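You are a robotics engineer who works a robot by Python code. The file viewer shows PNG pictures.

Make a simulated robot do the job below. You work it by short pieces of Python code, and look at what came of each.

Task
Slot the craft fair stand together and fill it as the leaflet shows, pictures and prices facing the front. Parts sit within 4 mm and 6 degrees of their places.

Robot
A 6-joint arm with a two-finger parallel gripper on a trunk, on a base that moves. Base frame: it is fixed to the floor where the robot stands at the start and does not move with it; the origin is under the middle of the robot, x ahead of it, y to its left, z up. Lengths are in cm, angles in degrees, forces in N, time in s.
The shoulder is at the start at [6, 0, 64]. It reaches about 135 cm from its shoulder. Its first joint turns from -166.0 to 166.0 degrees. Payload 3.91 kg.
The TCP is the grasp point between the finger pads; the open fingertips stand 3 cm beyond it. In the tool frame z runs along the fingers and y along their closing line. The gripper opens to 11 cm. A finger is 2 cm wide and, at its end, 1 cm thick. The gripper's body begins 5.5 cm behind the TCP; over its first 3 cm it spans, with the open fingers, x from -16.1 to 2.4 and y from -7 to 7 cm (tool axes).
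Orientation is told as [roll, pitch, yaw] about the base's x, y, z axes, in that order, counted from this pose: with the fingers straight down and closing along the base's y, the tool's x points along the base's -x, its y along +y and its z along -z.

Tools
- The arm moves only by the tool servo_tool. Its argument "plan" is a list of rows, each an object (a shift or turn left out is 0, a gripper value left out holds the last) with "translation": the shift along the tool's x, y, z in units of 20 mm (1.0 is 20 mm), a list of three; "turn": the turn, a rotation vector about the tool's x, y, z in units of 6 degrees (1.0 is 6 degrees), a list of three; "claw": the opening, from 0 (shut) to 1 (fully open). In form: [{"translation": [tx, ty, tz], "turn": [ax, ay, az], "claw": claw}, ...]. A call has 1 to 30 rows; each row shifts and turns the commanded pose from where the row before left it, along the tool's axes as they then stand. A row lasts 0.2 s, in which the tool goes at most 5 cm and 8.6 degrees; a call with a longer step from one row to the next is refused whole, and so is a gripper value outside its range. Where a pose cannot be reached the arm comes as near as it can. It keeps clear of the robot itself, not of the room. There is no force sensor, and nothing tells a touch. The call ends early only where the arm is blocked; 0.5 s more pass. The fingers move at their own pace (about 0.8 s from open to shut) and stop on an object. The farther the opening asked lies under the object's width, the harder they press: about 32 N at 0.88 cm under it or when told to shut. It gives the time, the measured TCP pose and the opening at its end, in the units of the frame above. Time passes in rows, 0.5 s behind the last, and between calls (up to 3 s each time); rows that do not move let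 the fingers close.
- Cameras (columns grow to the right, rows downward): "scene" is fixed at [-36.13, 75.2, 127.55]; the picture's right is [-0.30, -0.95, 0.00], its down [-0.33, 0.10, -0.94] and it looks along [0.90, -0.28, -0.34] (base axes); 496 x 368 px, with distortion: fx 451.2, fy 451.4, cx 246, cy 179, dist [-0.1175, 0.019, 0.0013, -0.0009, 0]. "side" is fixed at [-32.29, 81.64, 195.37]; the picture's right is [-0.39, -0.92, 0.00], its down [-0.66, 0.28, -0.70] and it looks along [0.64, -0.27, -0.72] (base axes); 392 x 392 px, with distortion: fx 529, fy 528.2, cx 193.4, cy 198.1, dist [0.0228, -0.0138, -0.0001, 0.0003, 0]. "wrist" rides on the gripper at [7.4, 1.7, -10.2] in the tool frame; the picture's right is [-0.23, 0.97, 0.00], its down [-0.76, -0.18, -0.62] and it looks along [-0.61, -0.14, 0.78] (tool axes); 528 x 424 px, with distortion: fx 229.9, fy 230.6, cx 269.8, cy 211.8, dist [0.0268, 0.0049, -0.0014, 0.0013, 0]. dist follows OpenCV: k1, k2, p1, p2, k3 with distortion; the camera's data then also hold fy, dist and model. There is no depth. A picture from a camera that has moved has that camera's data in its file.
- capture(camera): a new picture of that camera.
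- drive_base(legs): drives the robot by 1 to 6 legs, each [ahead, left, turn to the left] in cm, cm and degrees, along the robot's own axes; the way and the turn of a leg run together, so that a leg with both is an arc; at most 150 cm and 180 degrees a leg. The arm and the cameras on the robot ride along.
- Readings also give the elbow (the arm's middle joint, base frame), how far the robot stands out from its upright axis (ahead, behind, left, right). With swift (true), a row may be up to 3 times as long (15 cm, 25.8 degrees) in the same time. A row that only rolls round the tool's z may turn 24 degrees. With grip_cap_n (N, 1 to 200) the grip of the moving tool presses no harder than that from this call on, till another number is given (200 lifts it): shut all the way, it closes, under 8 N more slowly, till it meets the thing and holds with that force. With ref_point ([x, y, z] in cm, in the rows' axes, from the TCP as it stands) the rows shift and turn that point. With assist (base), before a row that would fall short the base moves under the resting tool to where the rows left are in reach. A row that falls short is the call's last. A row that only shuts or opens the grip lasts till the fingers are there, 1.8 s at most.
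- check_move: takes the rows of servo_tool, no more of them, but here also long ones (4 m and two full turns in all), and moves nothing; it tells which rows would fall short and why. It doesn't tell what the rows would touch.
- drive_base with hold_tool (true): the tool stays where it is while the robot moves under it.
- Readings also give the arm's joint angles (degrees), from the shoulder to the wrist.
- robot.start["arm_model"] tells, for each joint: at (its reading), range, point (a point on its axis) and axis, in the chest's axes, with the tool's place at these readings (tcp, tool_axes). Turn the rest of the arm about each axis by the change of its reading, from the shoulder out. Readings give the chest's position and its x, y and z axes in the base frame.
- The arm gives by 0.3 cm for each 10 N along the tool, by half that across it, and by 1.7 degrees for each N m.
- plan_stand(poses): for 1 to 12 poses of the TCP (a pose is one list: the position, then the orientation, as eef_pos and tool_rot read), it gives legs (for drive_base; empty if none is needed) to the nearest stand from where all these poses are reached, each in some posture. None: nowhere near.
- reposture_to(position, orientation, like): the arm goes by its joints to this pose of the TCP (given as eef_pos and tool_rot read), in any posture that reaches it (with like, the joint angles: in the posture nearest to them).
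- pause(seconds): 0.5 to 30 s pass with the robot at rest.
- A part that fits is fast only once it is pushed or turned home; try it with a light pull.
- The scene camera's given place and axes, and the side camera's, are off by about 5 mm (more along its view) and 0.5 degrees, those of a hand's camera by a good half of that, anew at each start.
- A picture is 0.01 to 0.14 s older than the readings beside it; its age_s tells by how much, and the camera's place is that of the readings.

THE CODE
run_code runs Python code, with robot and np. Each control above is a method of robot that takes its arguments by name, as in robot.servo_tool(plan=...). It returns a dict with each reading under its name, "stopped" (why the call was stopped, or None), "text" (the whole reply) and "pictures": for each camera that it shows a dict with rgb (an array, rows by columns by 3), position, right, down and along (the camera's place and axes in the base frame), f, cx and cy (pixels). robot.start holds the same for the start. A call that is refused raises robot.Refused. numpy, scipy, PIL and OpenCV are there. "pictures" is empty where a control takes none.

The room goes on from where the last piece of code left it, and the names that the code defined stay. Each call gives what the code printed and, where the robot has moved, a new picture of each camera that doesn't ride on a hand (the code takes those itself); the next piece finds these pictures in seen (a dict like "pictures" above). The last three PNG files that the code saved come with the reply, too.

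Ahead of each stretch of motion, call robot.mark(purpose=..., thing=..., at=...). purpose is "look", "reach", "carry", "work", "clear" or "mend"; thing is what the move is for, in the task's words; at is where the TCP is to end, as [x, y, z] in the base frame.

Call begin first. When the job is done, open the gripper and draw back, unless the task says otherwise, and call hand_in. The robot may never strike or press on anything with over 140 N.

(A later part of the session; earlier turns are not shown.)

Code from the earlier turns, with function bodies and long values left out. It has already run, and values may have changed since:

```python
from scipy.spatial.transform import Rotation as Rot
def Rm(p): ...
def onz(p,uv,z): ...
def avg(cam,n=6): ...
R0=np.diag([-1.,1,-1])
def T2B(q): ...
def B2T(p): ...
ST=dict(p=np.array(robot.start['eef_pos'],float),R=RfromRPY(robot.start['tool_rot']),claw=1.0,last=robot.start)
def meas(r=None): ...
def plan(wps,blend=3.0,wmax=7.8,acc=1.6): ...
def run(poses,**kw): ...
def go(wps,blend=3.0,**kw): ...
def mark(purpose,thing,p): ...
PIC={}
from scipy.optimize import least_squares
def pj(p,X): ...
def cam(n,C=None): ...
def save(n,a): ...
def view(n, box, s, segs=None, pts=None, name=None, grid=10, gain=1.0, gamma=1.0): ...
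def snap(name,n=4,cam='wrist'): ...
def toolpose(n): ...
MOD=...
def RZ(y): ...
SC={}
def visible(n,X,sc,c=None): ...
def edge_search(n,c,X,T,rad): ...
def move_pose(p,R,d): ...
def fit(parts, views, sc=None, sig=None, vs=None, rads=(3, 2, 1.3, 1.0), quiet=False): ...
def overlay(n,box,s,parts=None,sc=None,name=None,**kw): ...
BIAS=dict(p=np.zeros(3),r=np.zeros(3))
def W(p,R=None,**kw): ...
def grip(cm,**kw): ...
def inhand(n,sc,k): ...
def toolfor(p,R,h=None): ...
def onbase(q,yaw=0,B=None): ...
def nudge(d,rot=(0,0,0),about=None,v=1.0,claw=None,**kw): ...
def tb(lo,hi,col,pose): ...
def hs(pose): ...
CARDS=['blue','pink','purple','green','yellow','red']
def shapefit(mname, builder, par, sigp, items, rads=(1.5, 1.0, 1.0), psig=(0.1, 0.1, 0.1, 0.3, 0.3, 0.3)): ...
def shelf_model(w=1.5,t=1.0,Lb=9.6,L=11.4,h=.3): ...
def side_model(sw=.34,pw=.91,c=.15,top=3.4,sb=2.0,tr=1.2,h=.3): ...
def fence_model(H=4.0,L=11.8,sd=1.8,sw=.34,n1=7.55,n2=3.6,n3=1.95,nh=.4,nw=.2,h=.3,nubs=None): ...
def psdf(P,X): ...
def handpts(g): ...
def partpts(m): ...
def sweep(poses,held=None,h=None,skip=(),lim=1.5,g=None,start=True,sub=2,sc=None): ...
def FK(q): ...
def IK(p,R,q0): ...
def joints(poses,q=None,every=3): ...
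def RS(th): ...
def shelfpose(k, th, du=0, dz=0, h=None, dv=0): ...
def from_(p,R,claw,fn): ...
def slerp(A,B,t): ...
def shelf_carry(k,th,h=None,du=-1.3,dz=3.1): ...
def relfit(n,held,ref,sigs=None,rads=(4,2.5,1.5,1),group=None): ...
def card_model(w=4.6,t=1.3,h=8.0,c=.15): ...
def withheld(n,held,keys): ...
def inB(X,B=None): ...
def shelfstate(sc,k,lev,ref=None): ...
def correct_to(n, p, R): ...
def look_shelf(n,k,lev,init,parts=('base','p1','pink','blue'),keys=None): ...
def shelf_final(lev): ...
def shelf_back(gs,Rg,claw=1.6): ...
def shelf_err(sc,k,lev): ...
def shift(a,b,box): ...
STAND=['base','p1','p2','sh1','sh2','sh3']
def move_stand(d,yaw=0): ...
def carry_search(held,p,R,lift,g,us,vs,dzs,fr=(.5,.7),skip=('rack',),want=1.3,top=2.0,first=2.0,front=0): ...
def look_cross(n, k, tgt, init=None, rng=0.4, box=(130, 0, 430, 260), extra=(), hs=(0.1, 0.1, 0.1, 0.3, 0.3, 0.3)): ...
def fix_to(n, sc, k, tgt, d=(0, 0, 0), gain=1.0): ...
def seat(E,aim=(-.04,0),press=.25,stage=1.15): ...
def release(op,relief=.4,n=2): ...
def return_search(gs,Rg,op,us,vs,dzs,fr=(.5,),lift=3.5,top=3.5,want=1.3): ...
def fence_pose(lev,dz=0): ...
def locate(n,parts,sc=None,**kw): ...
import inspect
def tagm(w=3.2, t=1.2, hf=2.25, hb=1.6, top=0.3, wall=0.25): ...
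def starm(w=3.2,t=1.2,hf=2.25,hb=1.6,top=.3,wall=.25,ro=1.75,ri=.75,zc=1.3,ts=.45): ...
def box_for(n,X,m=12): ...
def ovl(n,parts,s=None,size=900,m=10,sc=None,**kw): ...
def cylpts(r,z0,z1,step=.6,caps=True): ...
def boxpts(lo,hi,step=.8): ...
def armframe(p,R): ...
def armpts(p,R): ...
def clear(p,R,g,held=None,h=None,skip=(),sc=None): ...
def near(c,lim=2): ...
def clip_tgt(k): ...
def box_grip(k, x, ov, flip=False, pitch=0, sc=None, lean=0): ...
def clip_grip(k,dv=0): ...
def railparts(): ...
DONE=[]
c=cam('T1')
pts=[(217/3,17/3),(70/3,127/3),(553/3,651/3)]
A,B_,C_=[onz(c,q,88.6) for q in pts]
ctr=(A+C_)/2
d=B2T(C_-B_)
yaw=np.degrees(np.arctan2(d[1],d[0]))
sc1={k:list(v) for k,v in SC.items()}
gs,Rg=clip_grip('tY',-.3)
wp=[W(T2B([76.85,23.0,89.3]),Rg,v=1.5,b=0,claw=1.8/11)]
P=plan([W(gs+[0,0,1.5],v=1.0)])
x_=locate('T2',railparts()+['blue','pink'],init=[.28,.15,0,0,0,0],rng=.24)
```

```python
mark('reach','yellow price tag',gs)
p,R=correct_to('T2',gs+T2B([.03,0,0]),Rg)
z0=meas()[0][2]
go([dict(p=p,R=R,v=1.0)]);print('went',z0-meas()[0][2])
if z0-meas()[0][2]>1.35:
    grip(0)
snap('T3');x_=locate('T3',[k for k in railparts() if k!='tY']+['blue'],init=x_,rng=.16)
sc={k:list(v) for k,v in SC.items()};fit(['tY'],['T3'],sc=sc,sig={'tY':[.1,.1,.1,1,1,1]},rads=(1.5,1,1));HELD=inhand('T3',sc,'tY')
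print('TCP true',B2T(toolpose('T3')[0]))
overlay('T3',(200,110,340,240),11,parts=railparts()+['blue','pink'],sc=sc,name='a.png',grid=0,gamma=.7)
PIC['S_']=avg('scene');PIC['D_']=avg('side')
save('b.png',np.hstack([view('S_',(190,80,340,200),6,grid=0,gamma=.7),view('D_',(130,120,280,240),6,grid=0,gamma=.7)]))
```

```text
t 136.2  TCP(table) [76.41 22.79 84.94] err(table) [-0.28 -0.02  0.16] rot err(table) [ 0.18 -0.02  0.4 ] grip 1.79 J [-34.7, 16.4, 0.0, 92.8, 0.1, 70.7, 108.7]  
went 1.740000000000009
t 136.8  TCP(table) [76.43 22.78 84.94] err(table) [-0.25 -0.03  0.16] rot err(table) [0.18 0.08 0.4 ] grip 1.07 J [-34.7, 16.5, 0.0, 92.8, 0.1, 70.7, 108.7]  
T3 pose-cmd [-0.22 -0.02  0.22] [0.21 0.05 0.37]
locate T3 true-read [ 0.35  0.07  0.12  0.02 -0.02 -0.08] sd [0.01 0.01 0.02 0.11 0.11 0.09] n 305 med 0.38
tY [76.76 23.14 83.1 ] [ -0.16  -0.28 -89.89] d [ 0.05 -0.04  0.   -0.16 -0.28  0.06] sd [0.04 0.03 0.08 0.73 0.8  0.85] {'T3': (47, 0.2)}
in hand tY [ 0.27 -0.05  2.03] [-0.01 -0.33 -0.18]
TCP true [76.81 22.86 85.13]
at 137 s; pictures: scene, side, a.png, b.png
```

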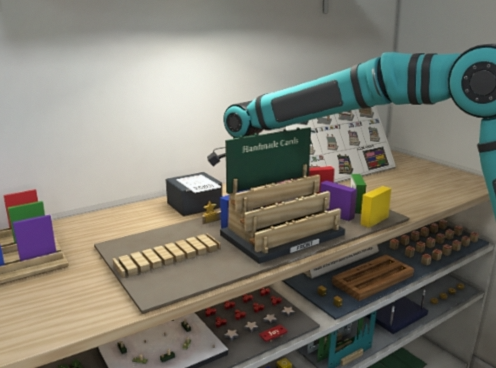

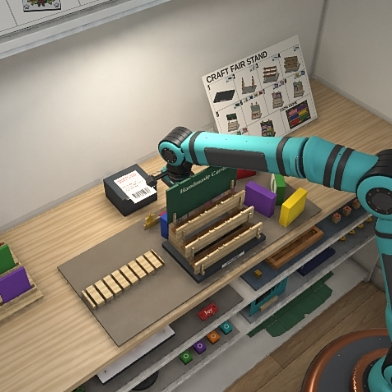

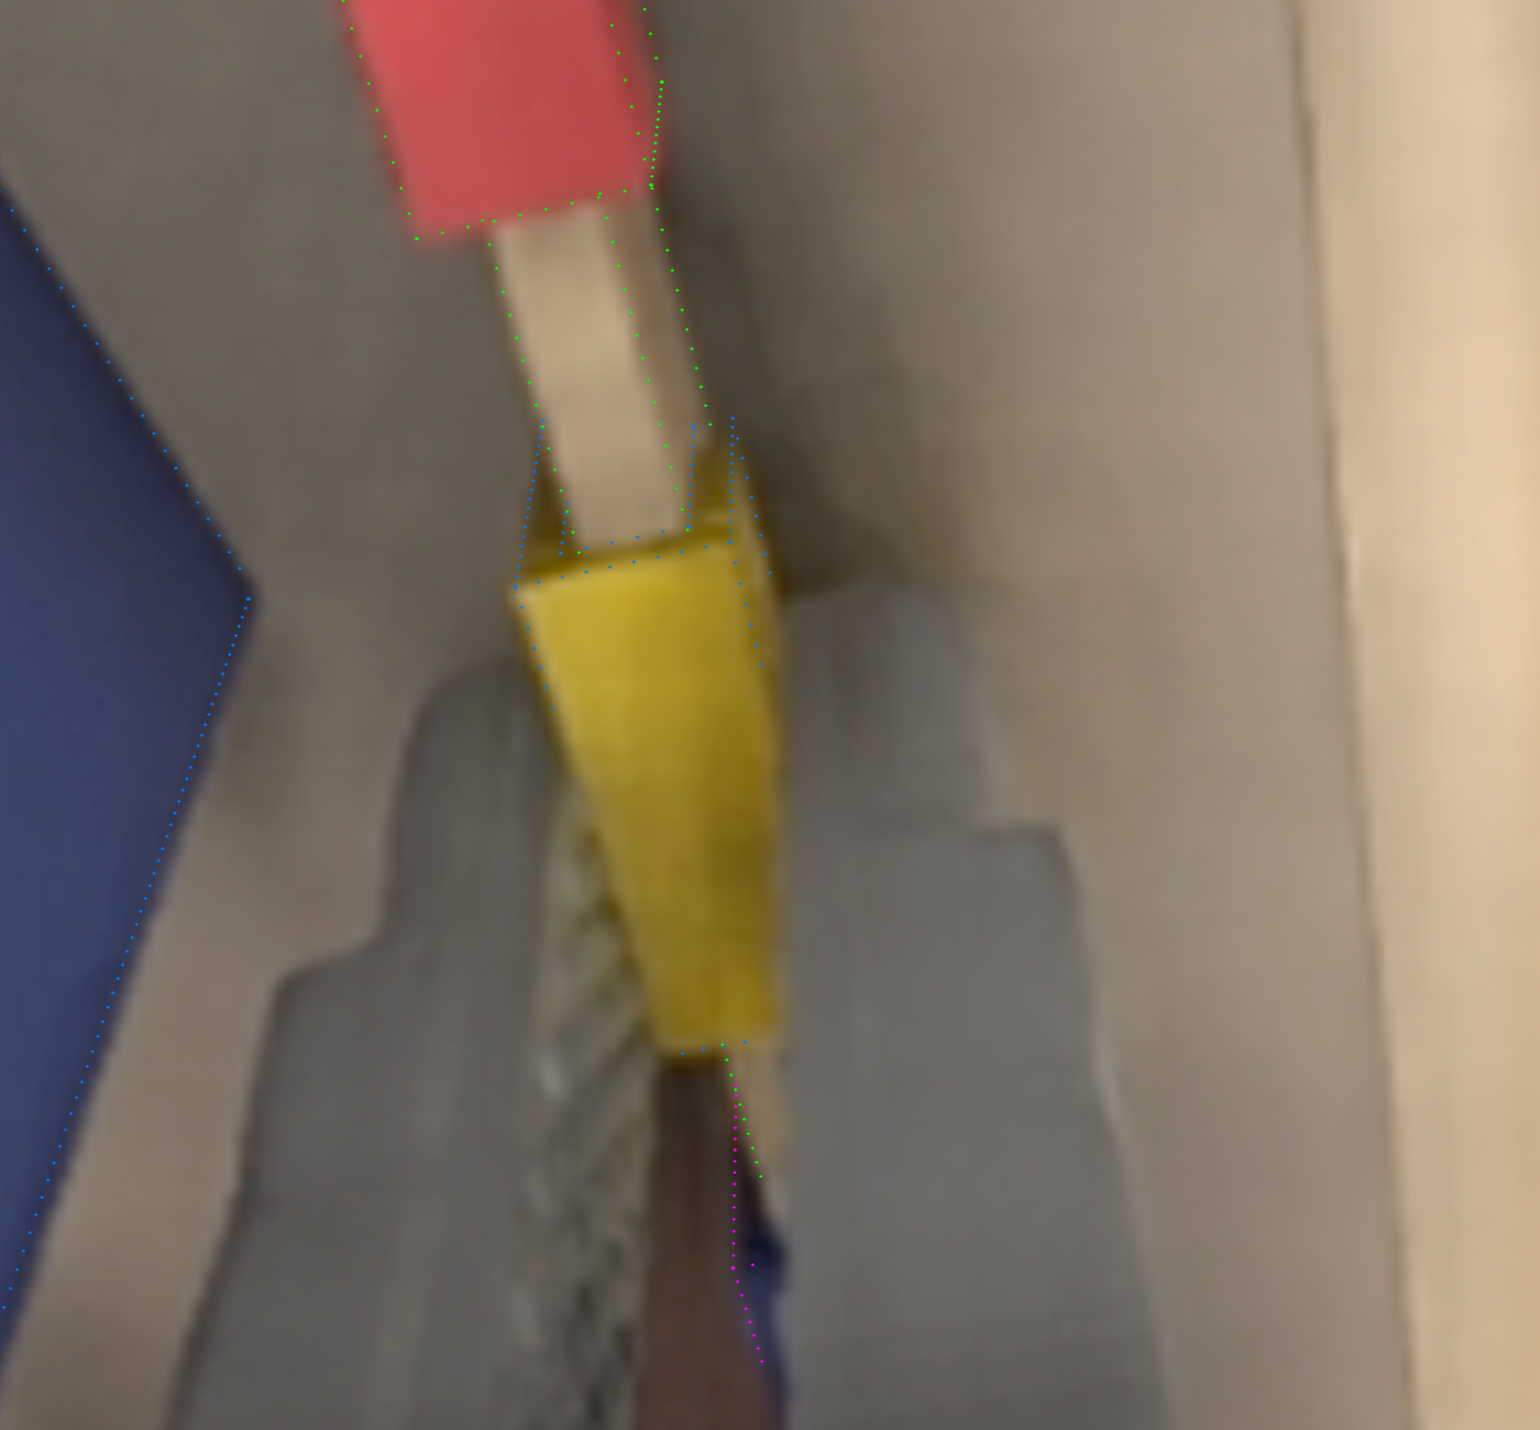

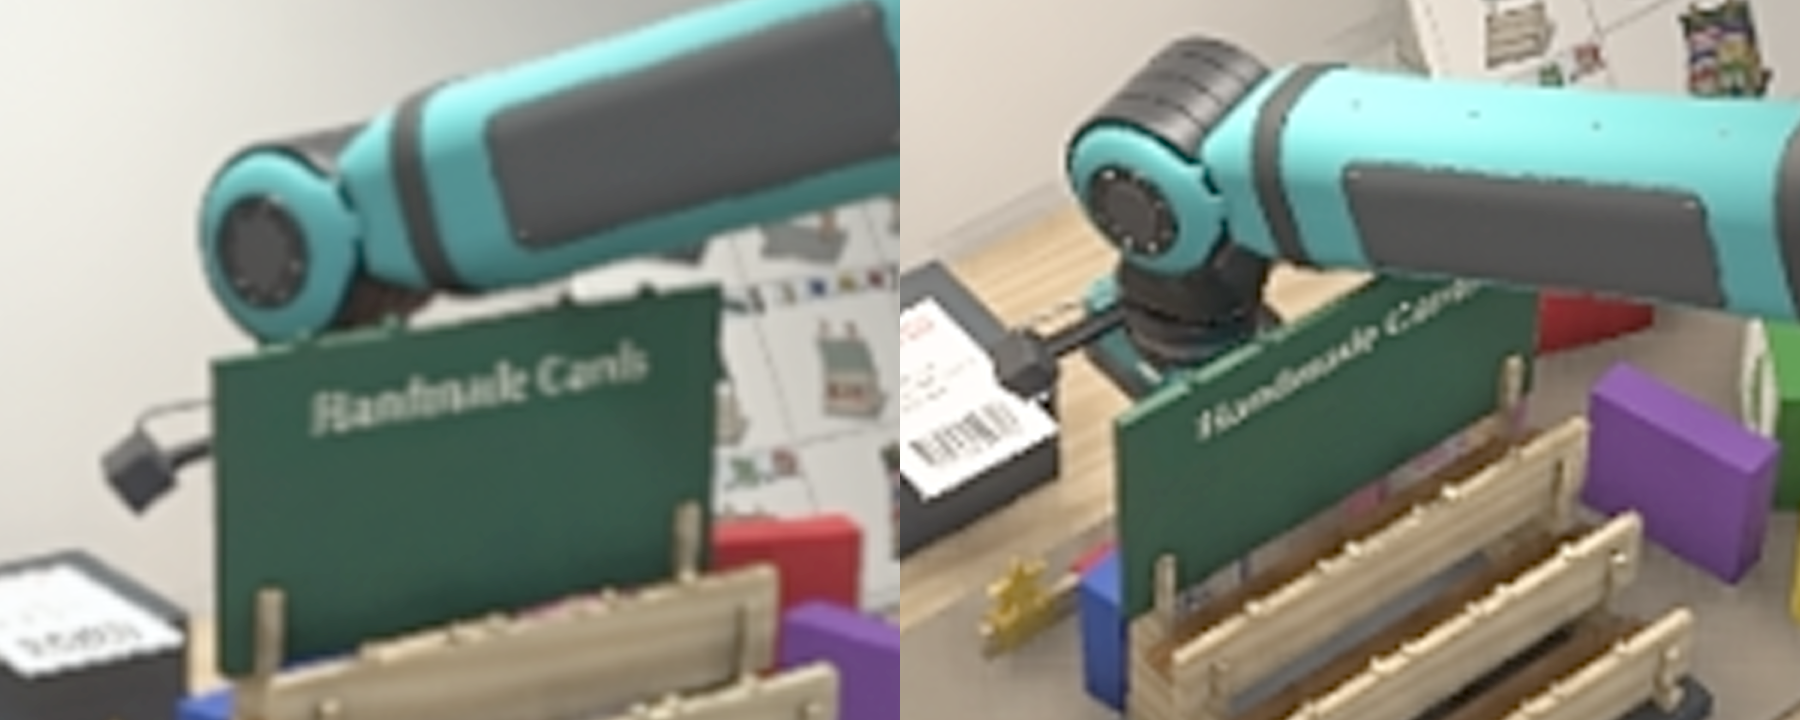

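```python
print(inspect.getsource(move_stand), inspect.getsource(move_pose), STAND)
def fit_group(parts,views,sc=None,sig=(.5,.5,.2,1.5,1.5,1.5),rads=(2.5,1.5,1.0),piv=None):
    sc=sc if sc is not None else SC;piv=sc['base'][1].copy() if piv is None else piv;p0={k:(sc[k][1].copy(),sc[k][2].copy()) for k in parts};x=np.zeros(6);S=np.array(sig)
    def mv(x,k):
        Q=Rot.from_rotvec(np.radians(T2B(x[3:]))).as_matrix();return piv+Q@(p0[k][0]-piv)+T2B(x[:3]),Q@p0[k][1]
    for rad in rads:
        D=[]
        for v in views:
            c=cam(v)
            for k in parts:
                m=MOD[sc[k][0]];p,R=sc[k][1:];X=p+m.X@R.T;ok=visible(v,X,sc,c)
                if ok.sum()<3: continue
                q,nr,wt=edge_search(v,c,X[ok],m.T[ok]@R.T,rad);cnt=np.bincount(m.I[ok],minlength=len(m.E))[m.I[ok]];D.append((c,k,m.X[ok],q,nr,wt*np.minimum(1,np.sqrt(12/cnt))*(1 if c['f']<300 else .5)))
        def f(x):
            r=[x/S]
            for c,k,X,q,nr,wt in D:
                p,R=mv(x,k);e=((pj(c,p+X@R.T)-q)*nr).sum(1);r.append(wt*np.sign(e)*np.sqrt(np.log1p((e/(.35*rad))**2))*.35*rad/.7)
            return np.concatenate(r)
        s=least_squares(f,x,x_scale=S,max_nfev=12);x=s.x
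        for k in parts: sc[k][1:]=mv(x,k)
    print('group moved',x,'sd',np.sqrt(np.diag(np.linalg.inv(s.jac.T@s.jac))));return x
def cp(sc=None): return {k:[v[0],v[1].copy(),v[2].copy()] for k,v in (sc or SC).items()}
sc1=cp();fit_group(STAND,['S_','D_'],sc=sc1)
sc2=cp();fit_group([k for k in STAND if k!='sign'],['S_','D_'],sc=sc2);fit(['sign'],['S_','D_'],sc=sc2,sig={'sign':[.4,.2,.2,.5,3,1]})
overlay('S_',(200,110,360,270),8,parts=STAND,name='a.png',grid=0,gamma=.7)
overlay('S_',(200,110,360,270),8,parts=STAND,sc=sc1,name='b.png',grid=0,gamma=.7)
overlay('T3',(0,0,400,320),4,parts=STAND+['blue'],name='c.png',grid=0,gamma=.6)
```

```text
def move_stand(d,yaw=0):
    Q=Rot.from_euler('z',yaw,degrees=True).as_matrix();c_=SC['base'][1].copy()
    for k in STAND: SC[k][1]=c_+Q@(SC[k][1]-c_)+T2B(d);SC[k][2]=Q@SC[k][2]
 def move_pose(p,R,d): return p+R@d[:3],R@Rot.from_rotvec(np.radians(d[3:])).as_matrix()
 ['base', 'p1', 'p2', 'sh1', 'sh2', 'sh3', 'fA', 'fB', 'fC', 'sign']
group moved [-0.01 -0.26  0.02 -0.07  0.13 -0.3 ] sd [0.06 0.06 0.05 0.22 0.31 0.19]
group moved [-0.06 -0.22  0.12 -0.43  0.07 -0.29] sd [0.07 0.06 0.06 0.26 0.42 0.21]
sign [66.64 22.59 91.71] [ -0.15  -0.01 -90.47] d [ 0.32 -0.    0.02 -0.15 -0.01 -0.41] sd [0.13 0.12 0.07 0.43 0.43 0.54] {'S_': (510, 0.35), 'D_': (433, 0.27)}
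at 137 s; pictures: a.png, b.png, c.png
```

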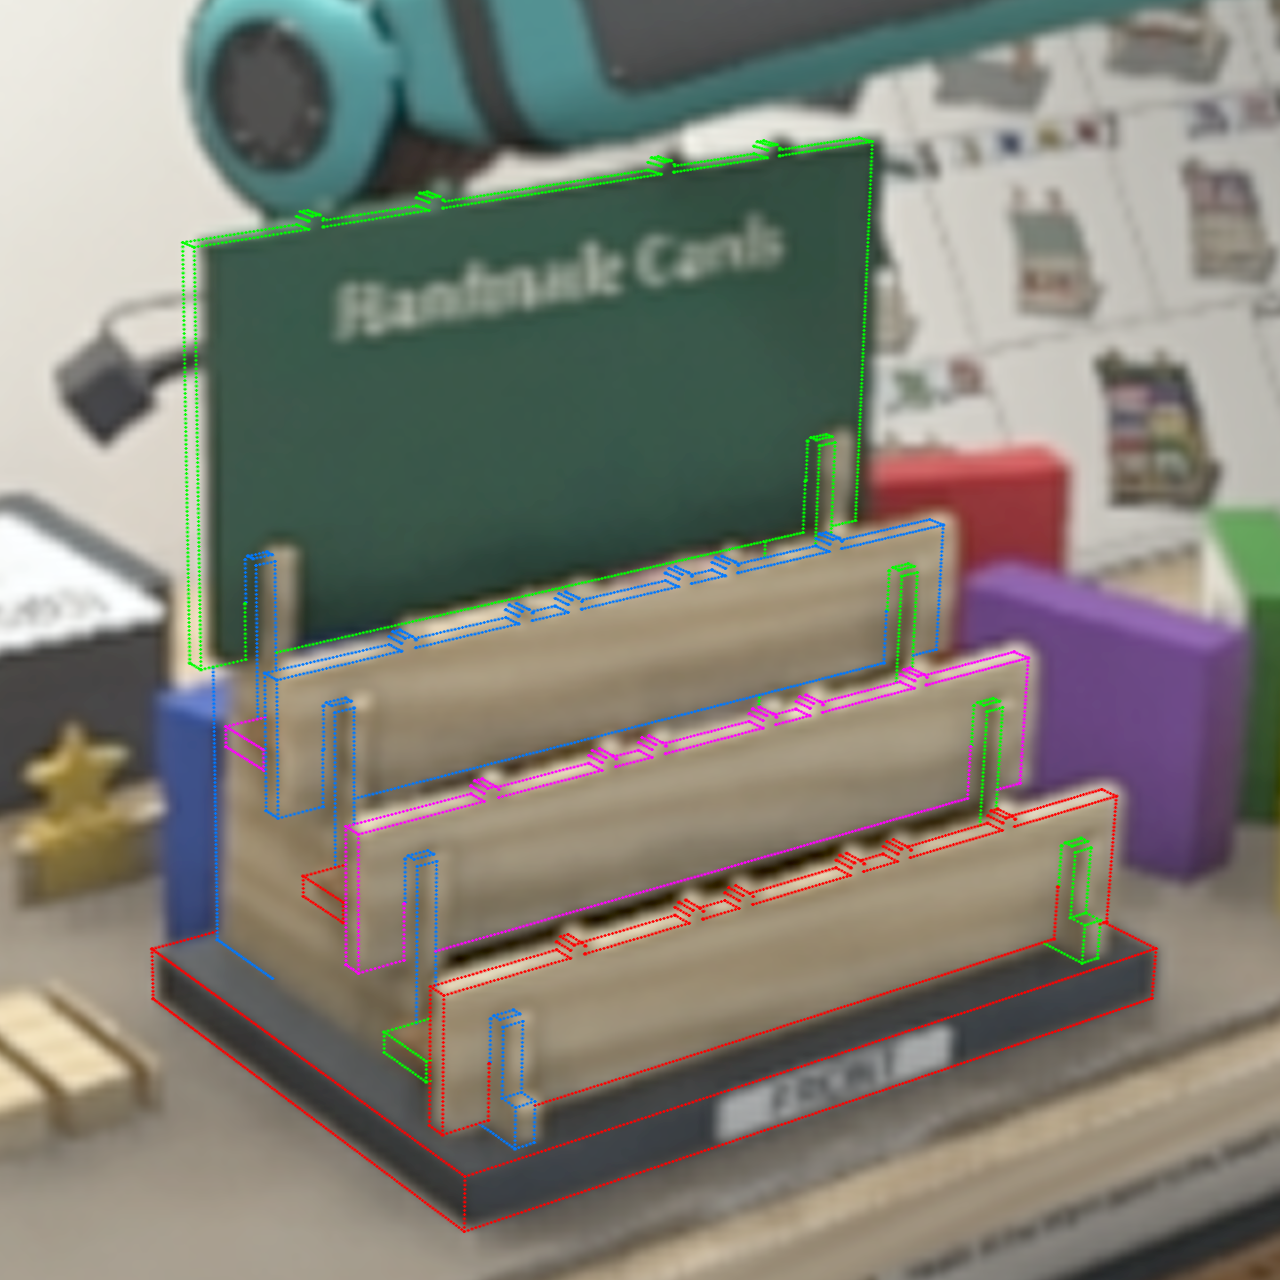

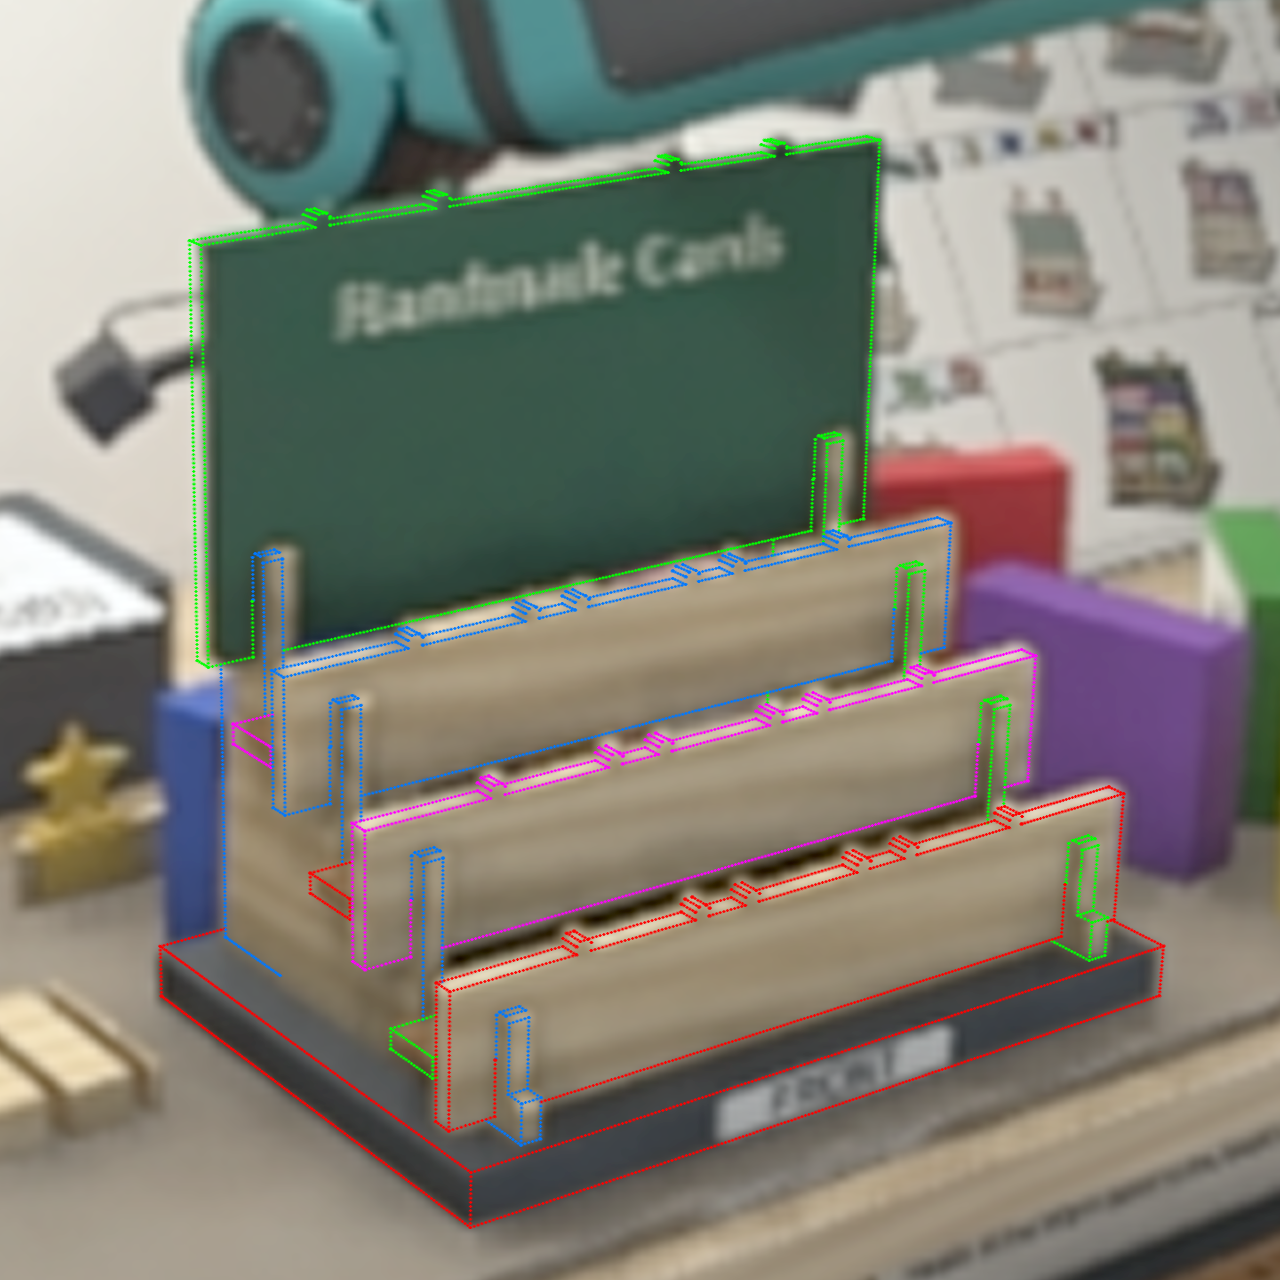

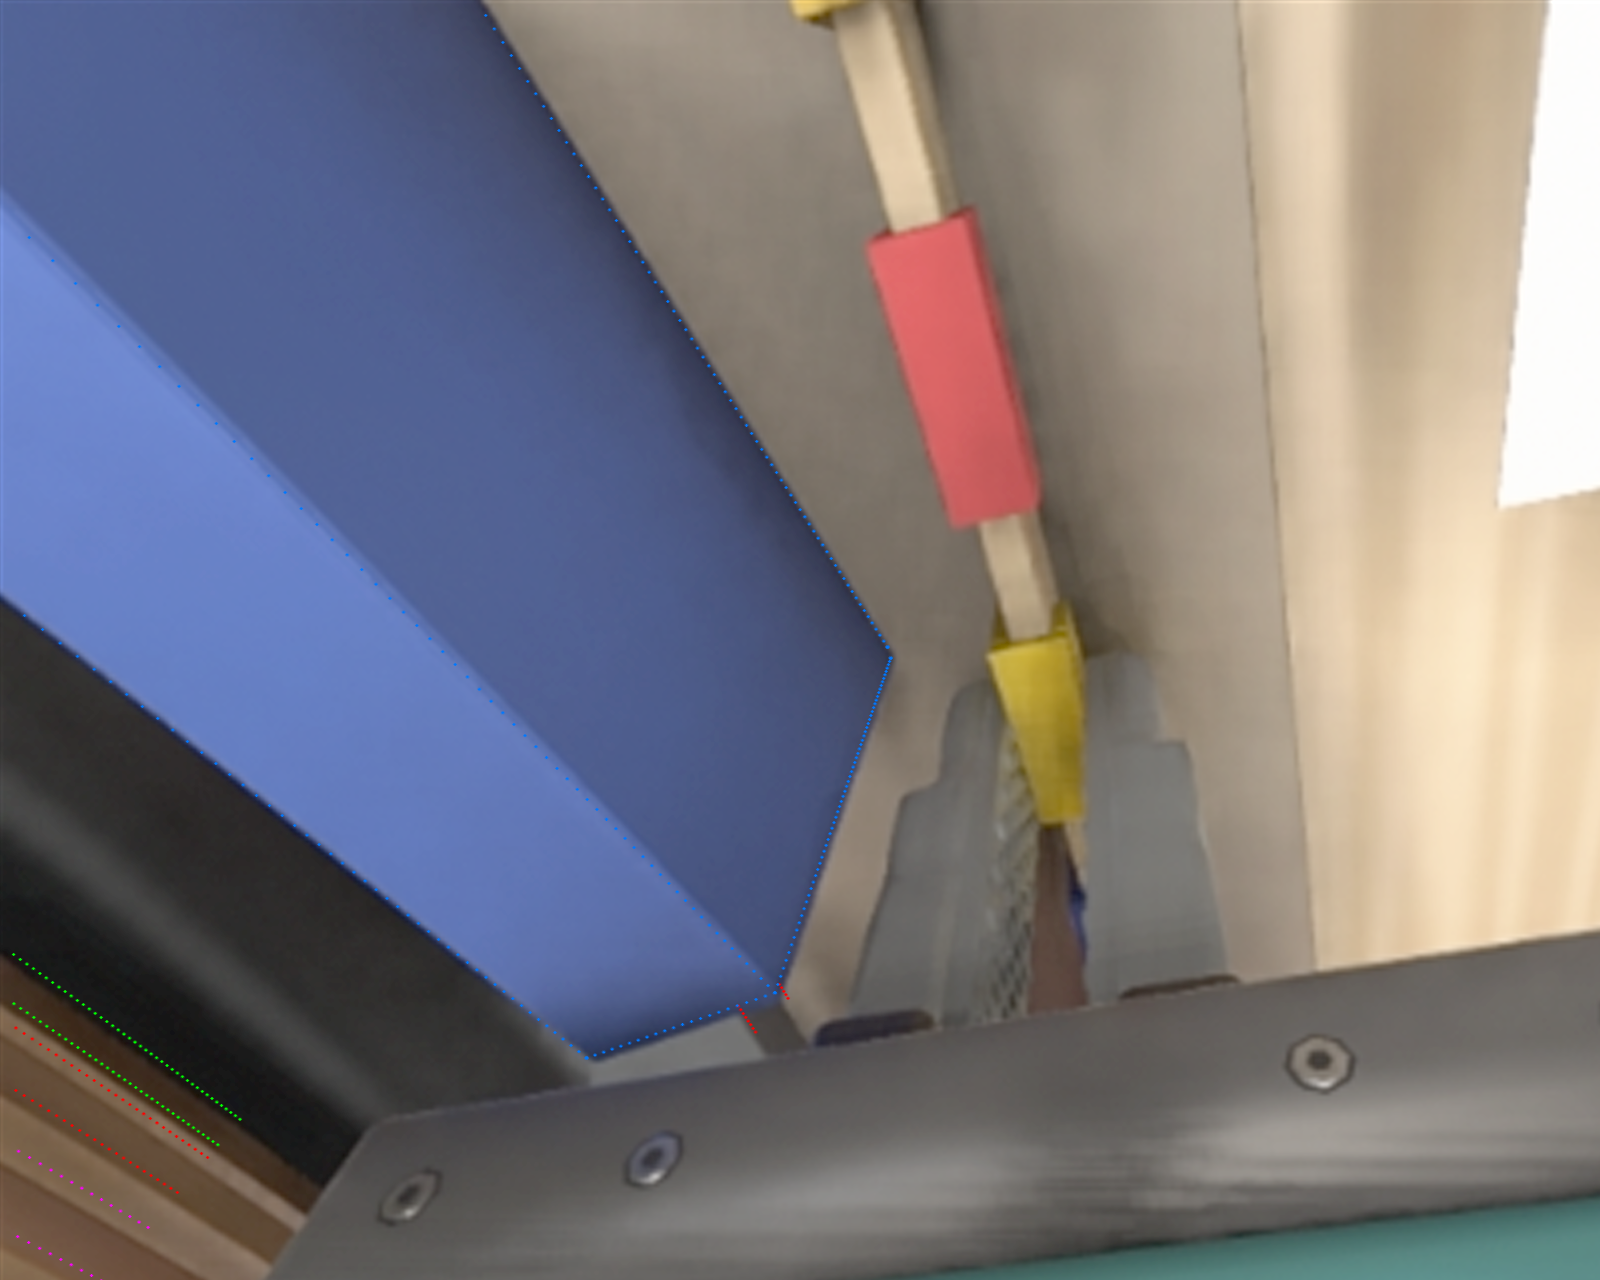

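```python
BIAS['p']=T2B([.15,0,.15]); BIAS['r']=T2B(np.radians([.1,-.2,.2]))
HELD=(np.array([.27,-.04,2.03]),R0.copy())
def carry_clip(k,hover=2.7,du=-.1,zt=110.6):
    p,R=toolfor(*clip_tgt(k));p=p+T2B([du,0,hover]);g0=ST['p'].copy();a=B2T(g0);b=B2T(p)
    wp=[dict(p=g0+[0,0,2.6],v=1.6,b=0),dict(p=g0+[0,0,8],v=4.2,b=0),dict(p=T2B([a[0]-1,a[1],zt+.5]),b=6),dict(p=T2B([b[0]+2,b[1],zt+.5]),R=R,b=7),W(p+[0,0,7],R,b=1),W(p+[0,0,1.5],v=2.5,b=0),W(p,v=1.2)]
    return plan(wp),p
P,p=carry_clip('tY');sweep(P,'tY',skip=('rail',),lim=2.5,g=1.1);joints(P)
for q,R,c in P: print(B2T(q))
```

```text
19 rows; nearest: part-fC 0.36@19, part-table 0.43@0.5, fing-blue 0.84@0.5, arm-sign 1.19@0.5, tip-blue 1.25@0.5, part-tB 1.70@0.5, tip-fC 1.77@19, tip-table 1.88@0.5, part-tR 1.93@0.5, tip-tB 2.02@0.5, part-blue 2.13@3.5, tip-fB 2.21@19, fing-fB 2.38@19
J min [-42.  -5.   0.  71.  -0.  71. 109.] max [-35.  17.   0. 111.   0.  96. 117.] step [1. 4. 0. 6. 0. 4. 2.] end [-42.  -4.   0. 111.  -0.  74. 117.]
[76.69 22.81 86.13]
[76.69 22.81 87.71]
[76.69 22.81 90.3 ]
[76.61 22.81 94.19]
[76.39 22.81 98.25]
[ 76.17  22.81 102.31]
[ 75.87  22.81 106.37]
[ 73.97  22.8  109.86]
[ 70.16  22.77 111.09]
[ 66.09  22.73 111.1 ]
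[ 62.03  22.7  111.1 ]
[ 58.17  22.67 110.  ]
[ 55.91  22.66 106.71]
[ 55.14  22.66 102.72]
[54.51 22.66 98.97]
[54.43 22.66 96.36]
[54.43 22.66 93.99]
[54.43 22.66 92.58]
[54.43 22.66 91.57]
at 137 s; pictures: none, as the robot has not moved
```

```python
mark('carry','yellow price tag',toolfor(*clip_tgt('tY'))[0])
run(P);DONE.append('tY')
PIC['S_']=avg('scene');PIC['D_']=avg('side')
snap('T4')
sc1=cp();sc1.pop('tY');fit_group([k for k in STAND if k!='base'],['S_','D_'],sc=sc1)
overlay('S_',(200,110,360,270),8,parts=STAND,name='b.png',grid=0,gamma=.7)
x_=locate('T4',['base','fC','sh3','sh1','sh2','fB'],withheld('T4','tY',[q for q in SC if q!='tY']),init=[.3,.06,-.08,0,0,.1],rng=.32)
sc=withheld('T4','tY',[q for q in SC if q!='tY'])
overlay('T4',(130,0,480,280),4.5,parts=STAND+['tY'],sc=sc,name='a.png',grid=0,gamma=.7)
```

```text
t 141.1  TCP(table) [54.24 22.54 91.57] err(table) [-0.19 -0.11  0.  ] rot err(table) [0.   0.   0.06] grip 1.07 J [-42.2, -4.3, 0.0, 110.9, 0.0, 73.4, 116.8]  
T4 pose-cmd [-0.15 -0.1   0.04] [ 0.02 -0.05  0.03]
group moved [-0.07 -0.12  0.06 -0.34  0.46 -0.22] sd [0.07 0.06 0.05 0.23 0.33 0.22]
locate T4 true-read [ 0.31 -0.03 -0.12 -0.07 -0.07  0.06] sd [0.01 0.01 0.02 0.11 0.07 0.05] n 616 med 0.31
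at 141 s; pictures: scene, side, b.png, a.png
```

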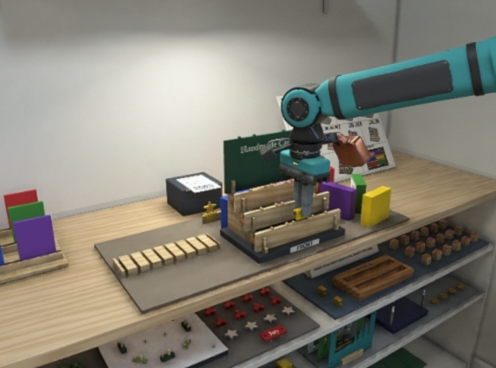

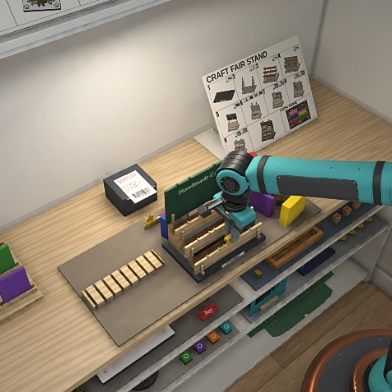

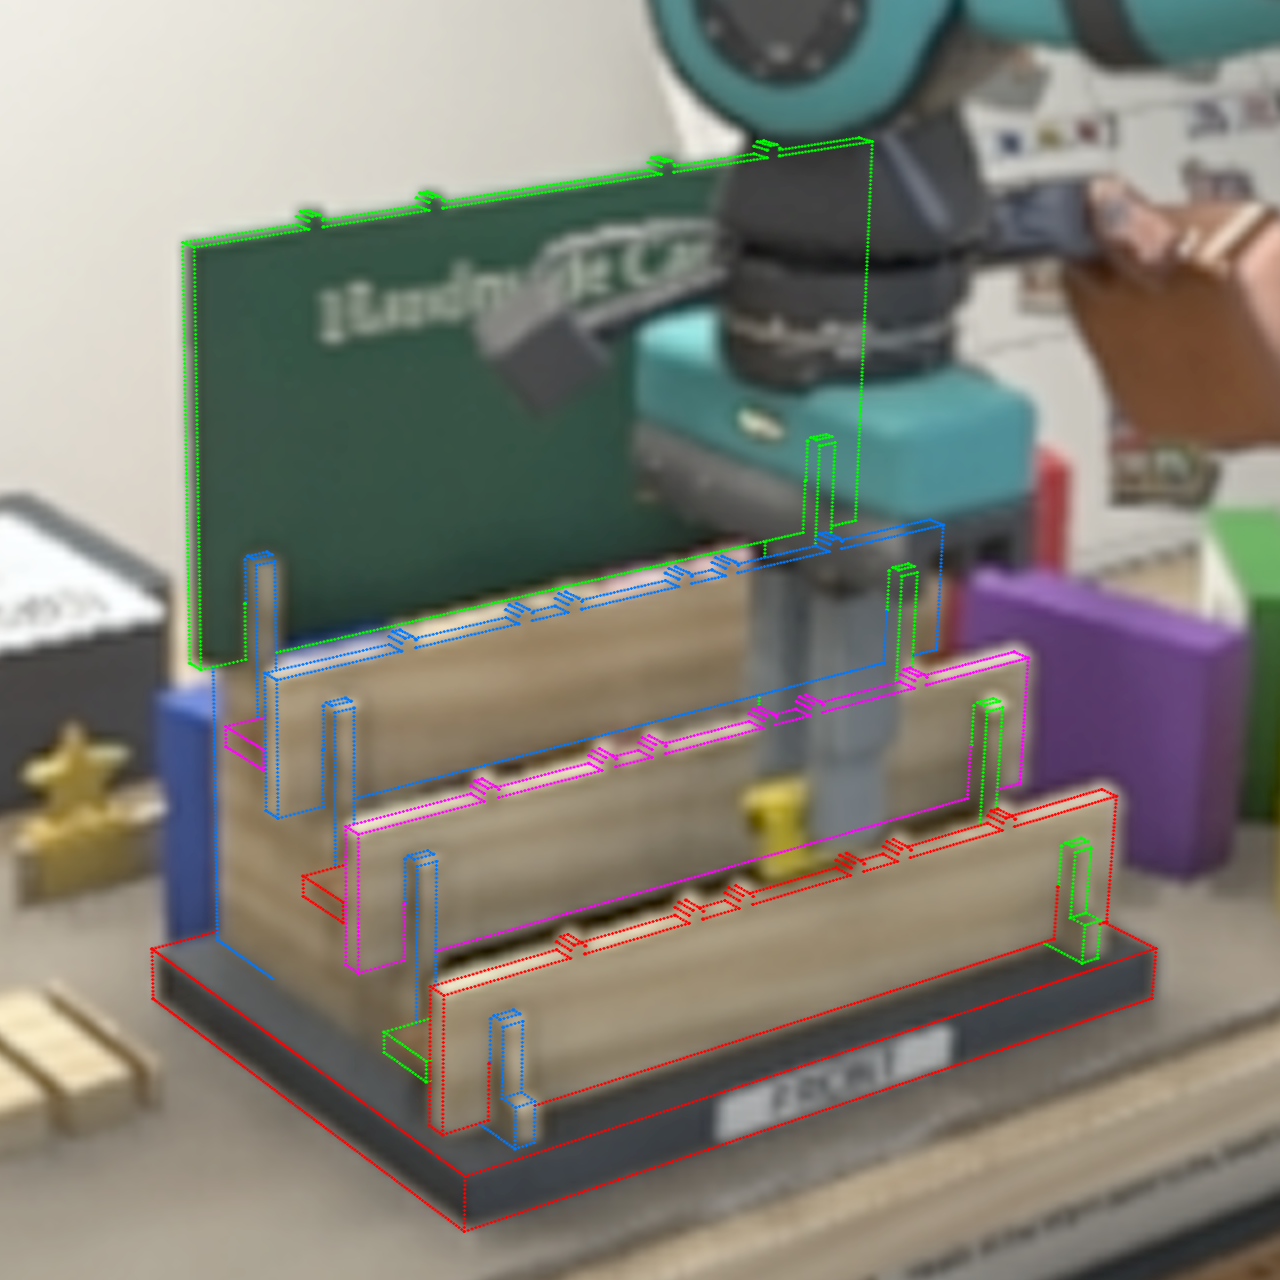

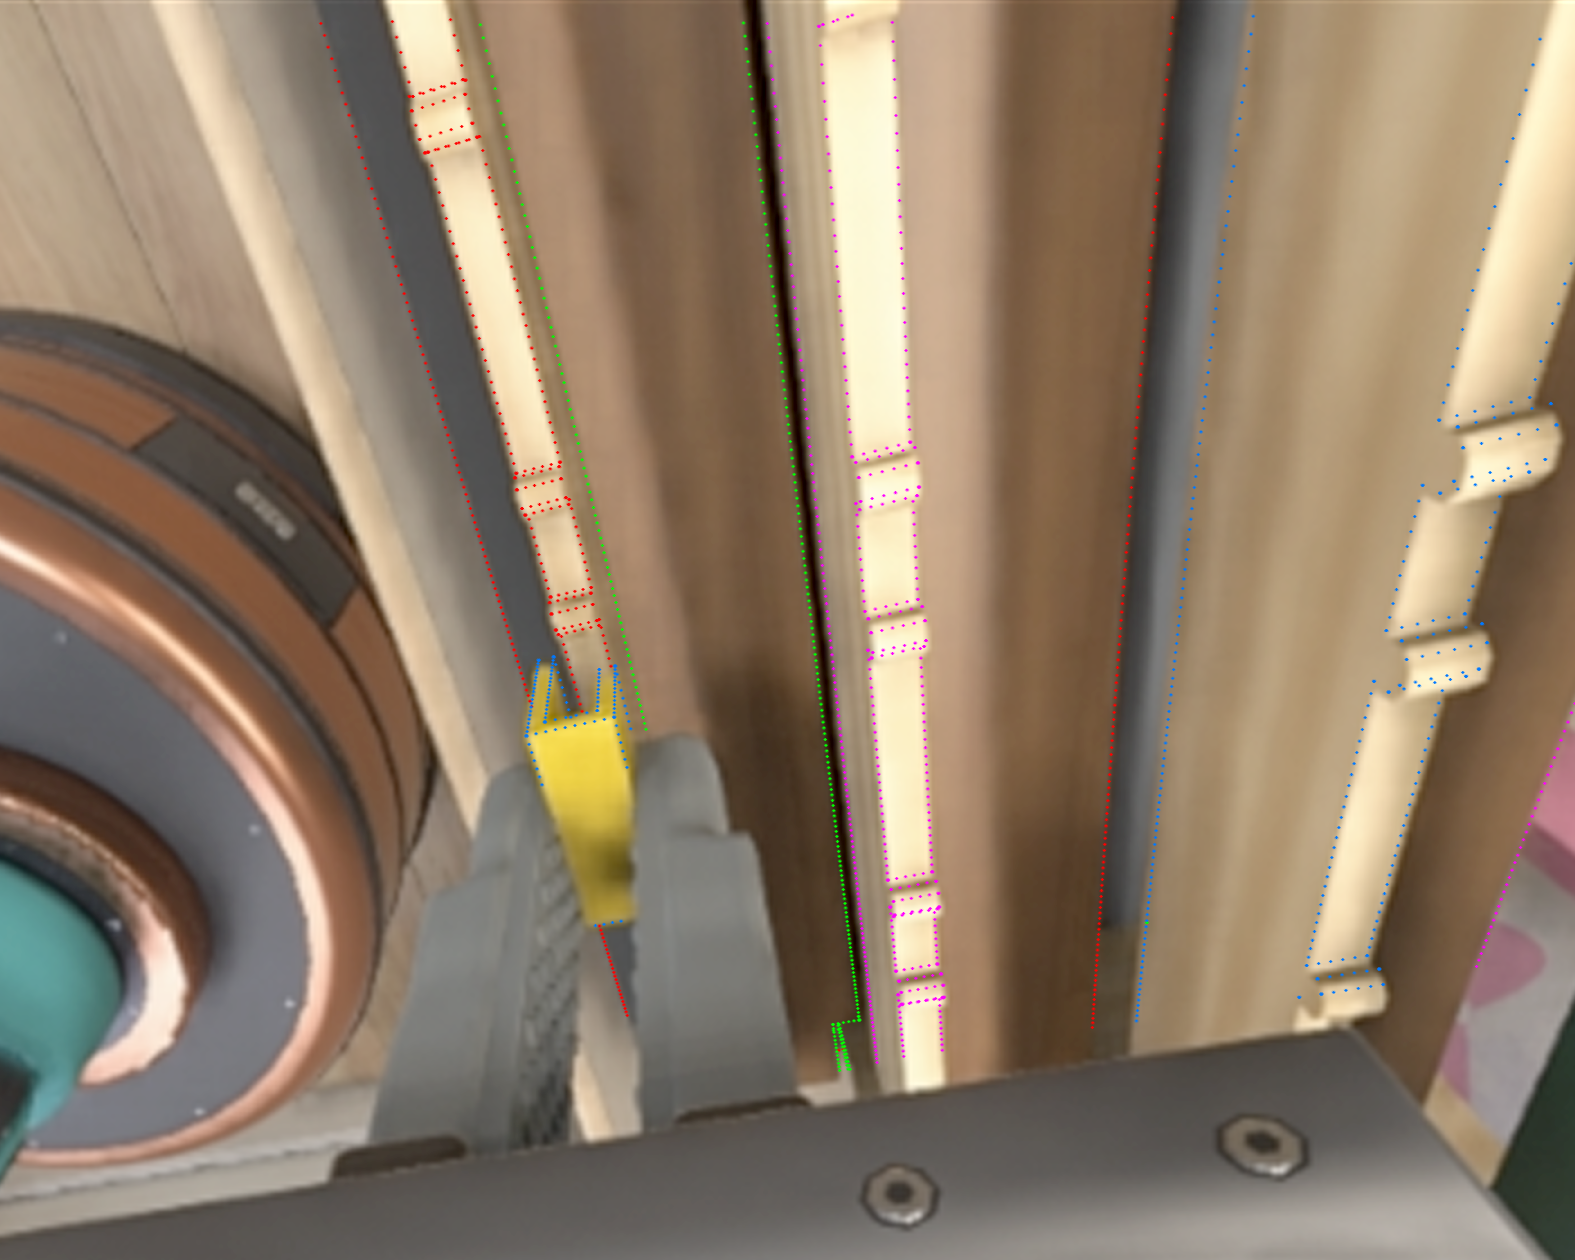

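```python
sc=withheld('T4','tY',[q for q in SC if q!='tY'])
fit(['tY'],['T4'],sc=sc,sig={'tY':[.05,.05,.05,.4,.5,.3]},rads=(1.5,1,1));h=inhand('T4',sc,'tY')
fit(['fC','fB','fA'],['T4'],sc=sc,sig={k:[.1,.05,.03,.3,.1,.1] for k in ['fC','fB','fA']},rads=(1.5,1,1))
def rel(sc,k,on):
    # part k in the frame of plate 'on' as (u,v,z) errors from its seat
    v=dict(starL=6.,starR=-6.,tR=5.6,tY=0,tB=-5.6)[k];H=12. if on=='sign' else 4.
    p,R=sc[on][1:];q=p+R@[-v,0,H+.3]
    return B2T(sc[k][1]-q),B2T(np.degrees(Rot.from_matrix(sc[k][2]@R.T).as_rotvec())),(q,R)
print(rel(sc,'tY','fC')[:2])
im1=overlay('T4',(235,125,290,185),16,parts=['fC','tY'],sc=sc,grid=0,gamma=.9);im2=view('T4',(235,125,290,185),16,grid=0,gamma=1.2)
save('a.png',np.hstack([im1,im2]))
save('b.png',np.hstack([overlay('S_',(285,198,320,228),25,parts=['fC','tY'],sc=sc,grid=0,gamma=.8),view('S_',(285,198,320,228),25,grid=0,gamma=.8)]))
print(MOD['fence'].P[0].poly.round(2).tolist()); print(MOD['sign'].P[0].poly.round(2).tolist())
```

```text
tY [54.54 22.78 89.46] [ -0.28  -0.19 -90.16] d [ 0.01 -0.01  0.   -0.2  -0.03  0.01] sd [0.03 0.01 0.04 0.34 0.47 0.29] {'T4': (53, 0.23)}
in hand tY [ 0.26 -0.05  2.03] [-0.2  -0.03  0.01]
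fC [54.63 22.93 82.69] [  0.02  -0.   -90.06] d [-0.01 -0.01  0.    0.02 -0.   -0.  ] sd [0.02 0.02 0.03 0.28 0.1  0.08] {'T4': (91, 0.17)}
fB [58.63 22.99 85.68] [ -0.25   0.01 -90.09] d [-0.07 -0.01 -0.01 -0.25  0.01 -0.03] sd [0.02 0.02 0.03 0.25 0.1  0.06] {'T4': (226, 0.37)}
fA [62.67 22.94 88.7 ] [  0.03   0.01 -90.06] d [-0.03  0.03  0.01  0.03  0.01 -0.  ] sd [0.02 0.03 0.03 0.27 0.09 0.08] {'T4': (93, 0.24)}
(array([-0.09, -0.15,  2.47]), array([-0.19,  0.3 , -0.09]))
[[-11.77, 0.0], [-10.33, 0.0], [-10.33, 1.65], [-9.67, 1.65], [-9.67, 0.0], [9.67, 0.0], [9.67, 1.65], [10.33, 1.65], [10.33, 0.0], [11.77, 0.0], [11.77, 4.0], [7.79, 4.0], [7.79, 4.23], [7.67, 4.35], [7.43, 4.35], [7.31, 4.23], [7.31, 4.0], [3.89, 4.0], [3.89, 4.23], [3.77, 4.35], [3.53, 4.35], [3.41, 4.23], [3.41, 4.0], [2.19, 4.0], [2.19, 4.23], [2.07, 4.35], [1.83, 4.35], [1.71, 4.23], [1.71, 4.0], [-1.71, 4.0], [-1.71, 4.23], [-1.83, 4.35], [-2.07, 4.35], [-2.19, 4.23], [-2.19, 4.0], [-3.41, 4.0], [-3.41, 4.23], [-3.53, 4.35], [-3.77, 4.35], [-3.89, 4.23], [-3.89, 4.0], [-7.31, 4.0], [-7.31, 4.23], [-7.43, 4.35], [-7.67, 4.35], [-7.79, 4.23], [-7.79, 4.0], [-11.77, 4.0]]
[[-11.77, 0.0], [-10.33, 0.0], [-10.33, 1.65], [-9.67, 1.65], [-9.67, 0.0], [9.67, 0.0], [9.67, 1.65], [10.33, 1.65], [10.33, 0.0], [11.77, 0.0], [11.77, 12.0], [8.19, 12.0], [8.19, 12.23], [8.07, 12.35], [7.83, 12.35], [7.71, 12.23], [7.71, 12.0], [4.27, 12.0], [4.27, 12.23], [4.15, 12.35], [3.91, 12.35], [3.79, 12.23], [3.79, 12.0], [-3.79, 12.0], [-3.79, 12.23], [-3.91, 12.35], [-4.15, 12.35], [-4.27, 12.23], [-4.27, 12.0], [-7.71, 12.0], [-7.71, 12.23], [-7.83, 12.35], [-8.07, 12.35], [-8.19, 12.23], [-8.19, 12.0], [-11.77, 12.0]]
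at 141 s; pictures: a.png, b.png
```

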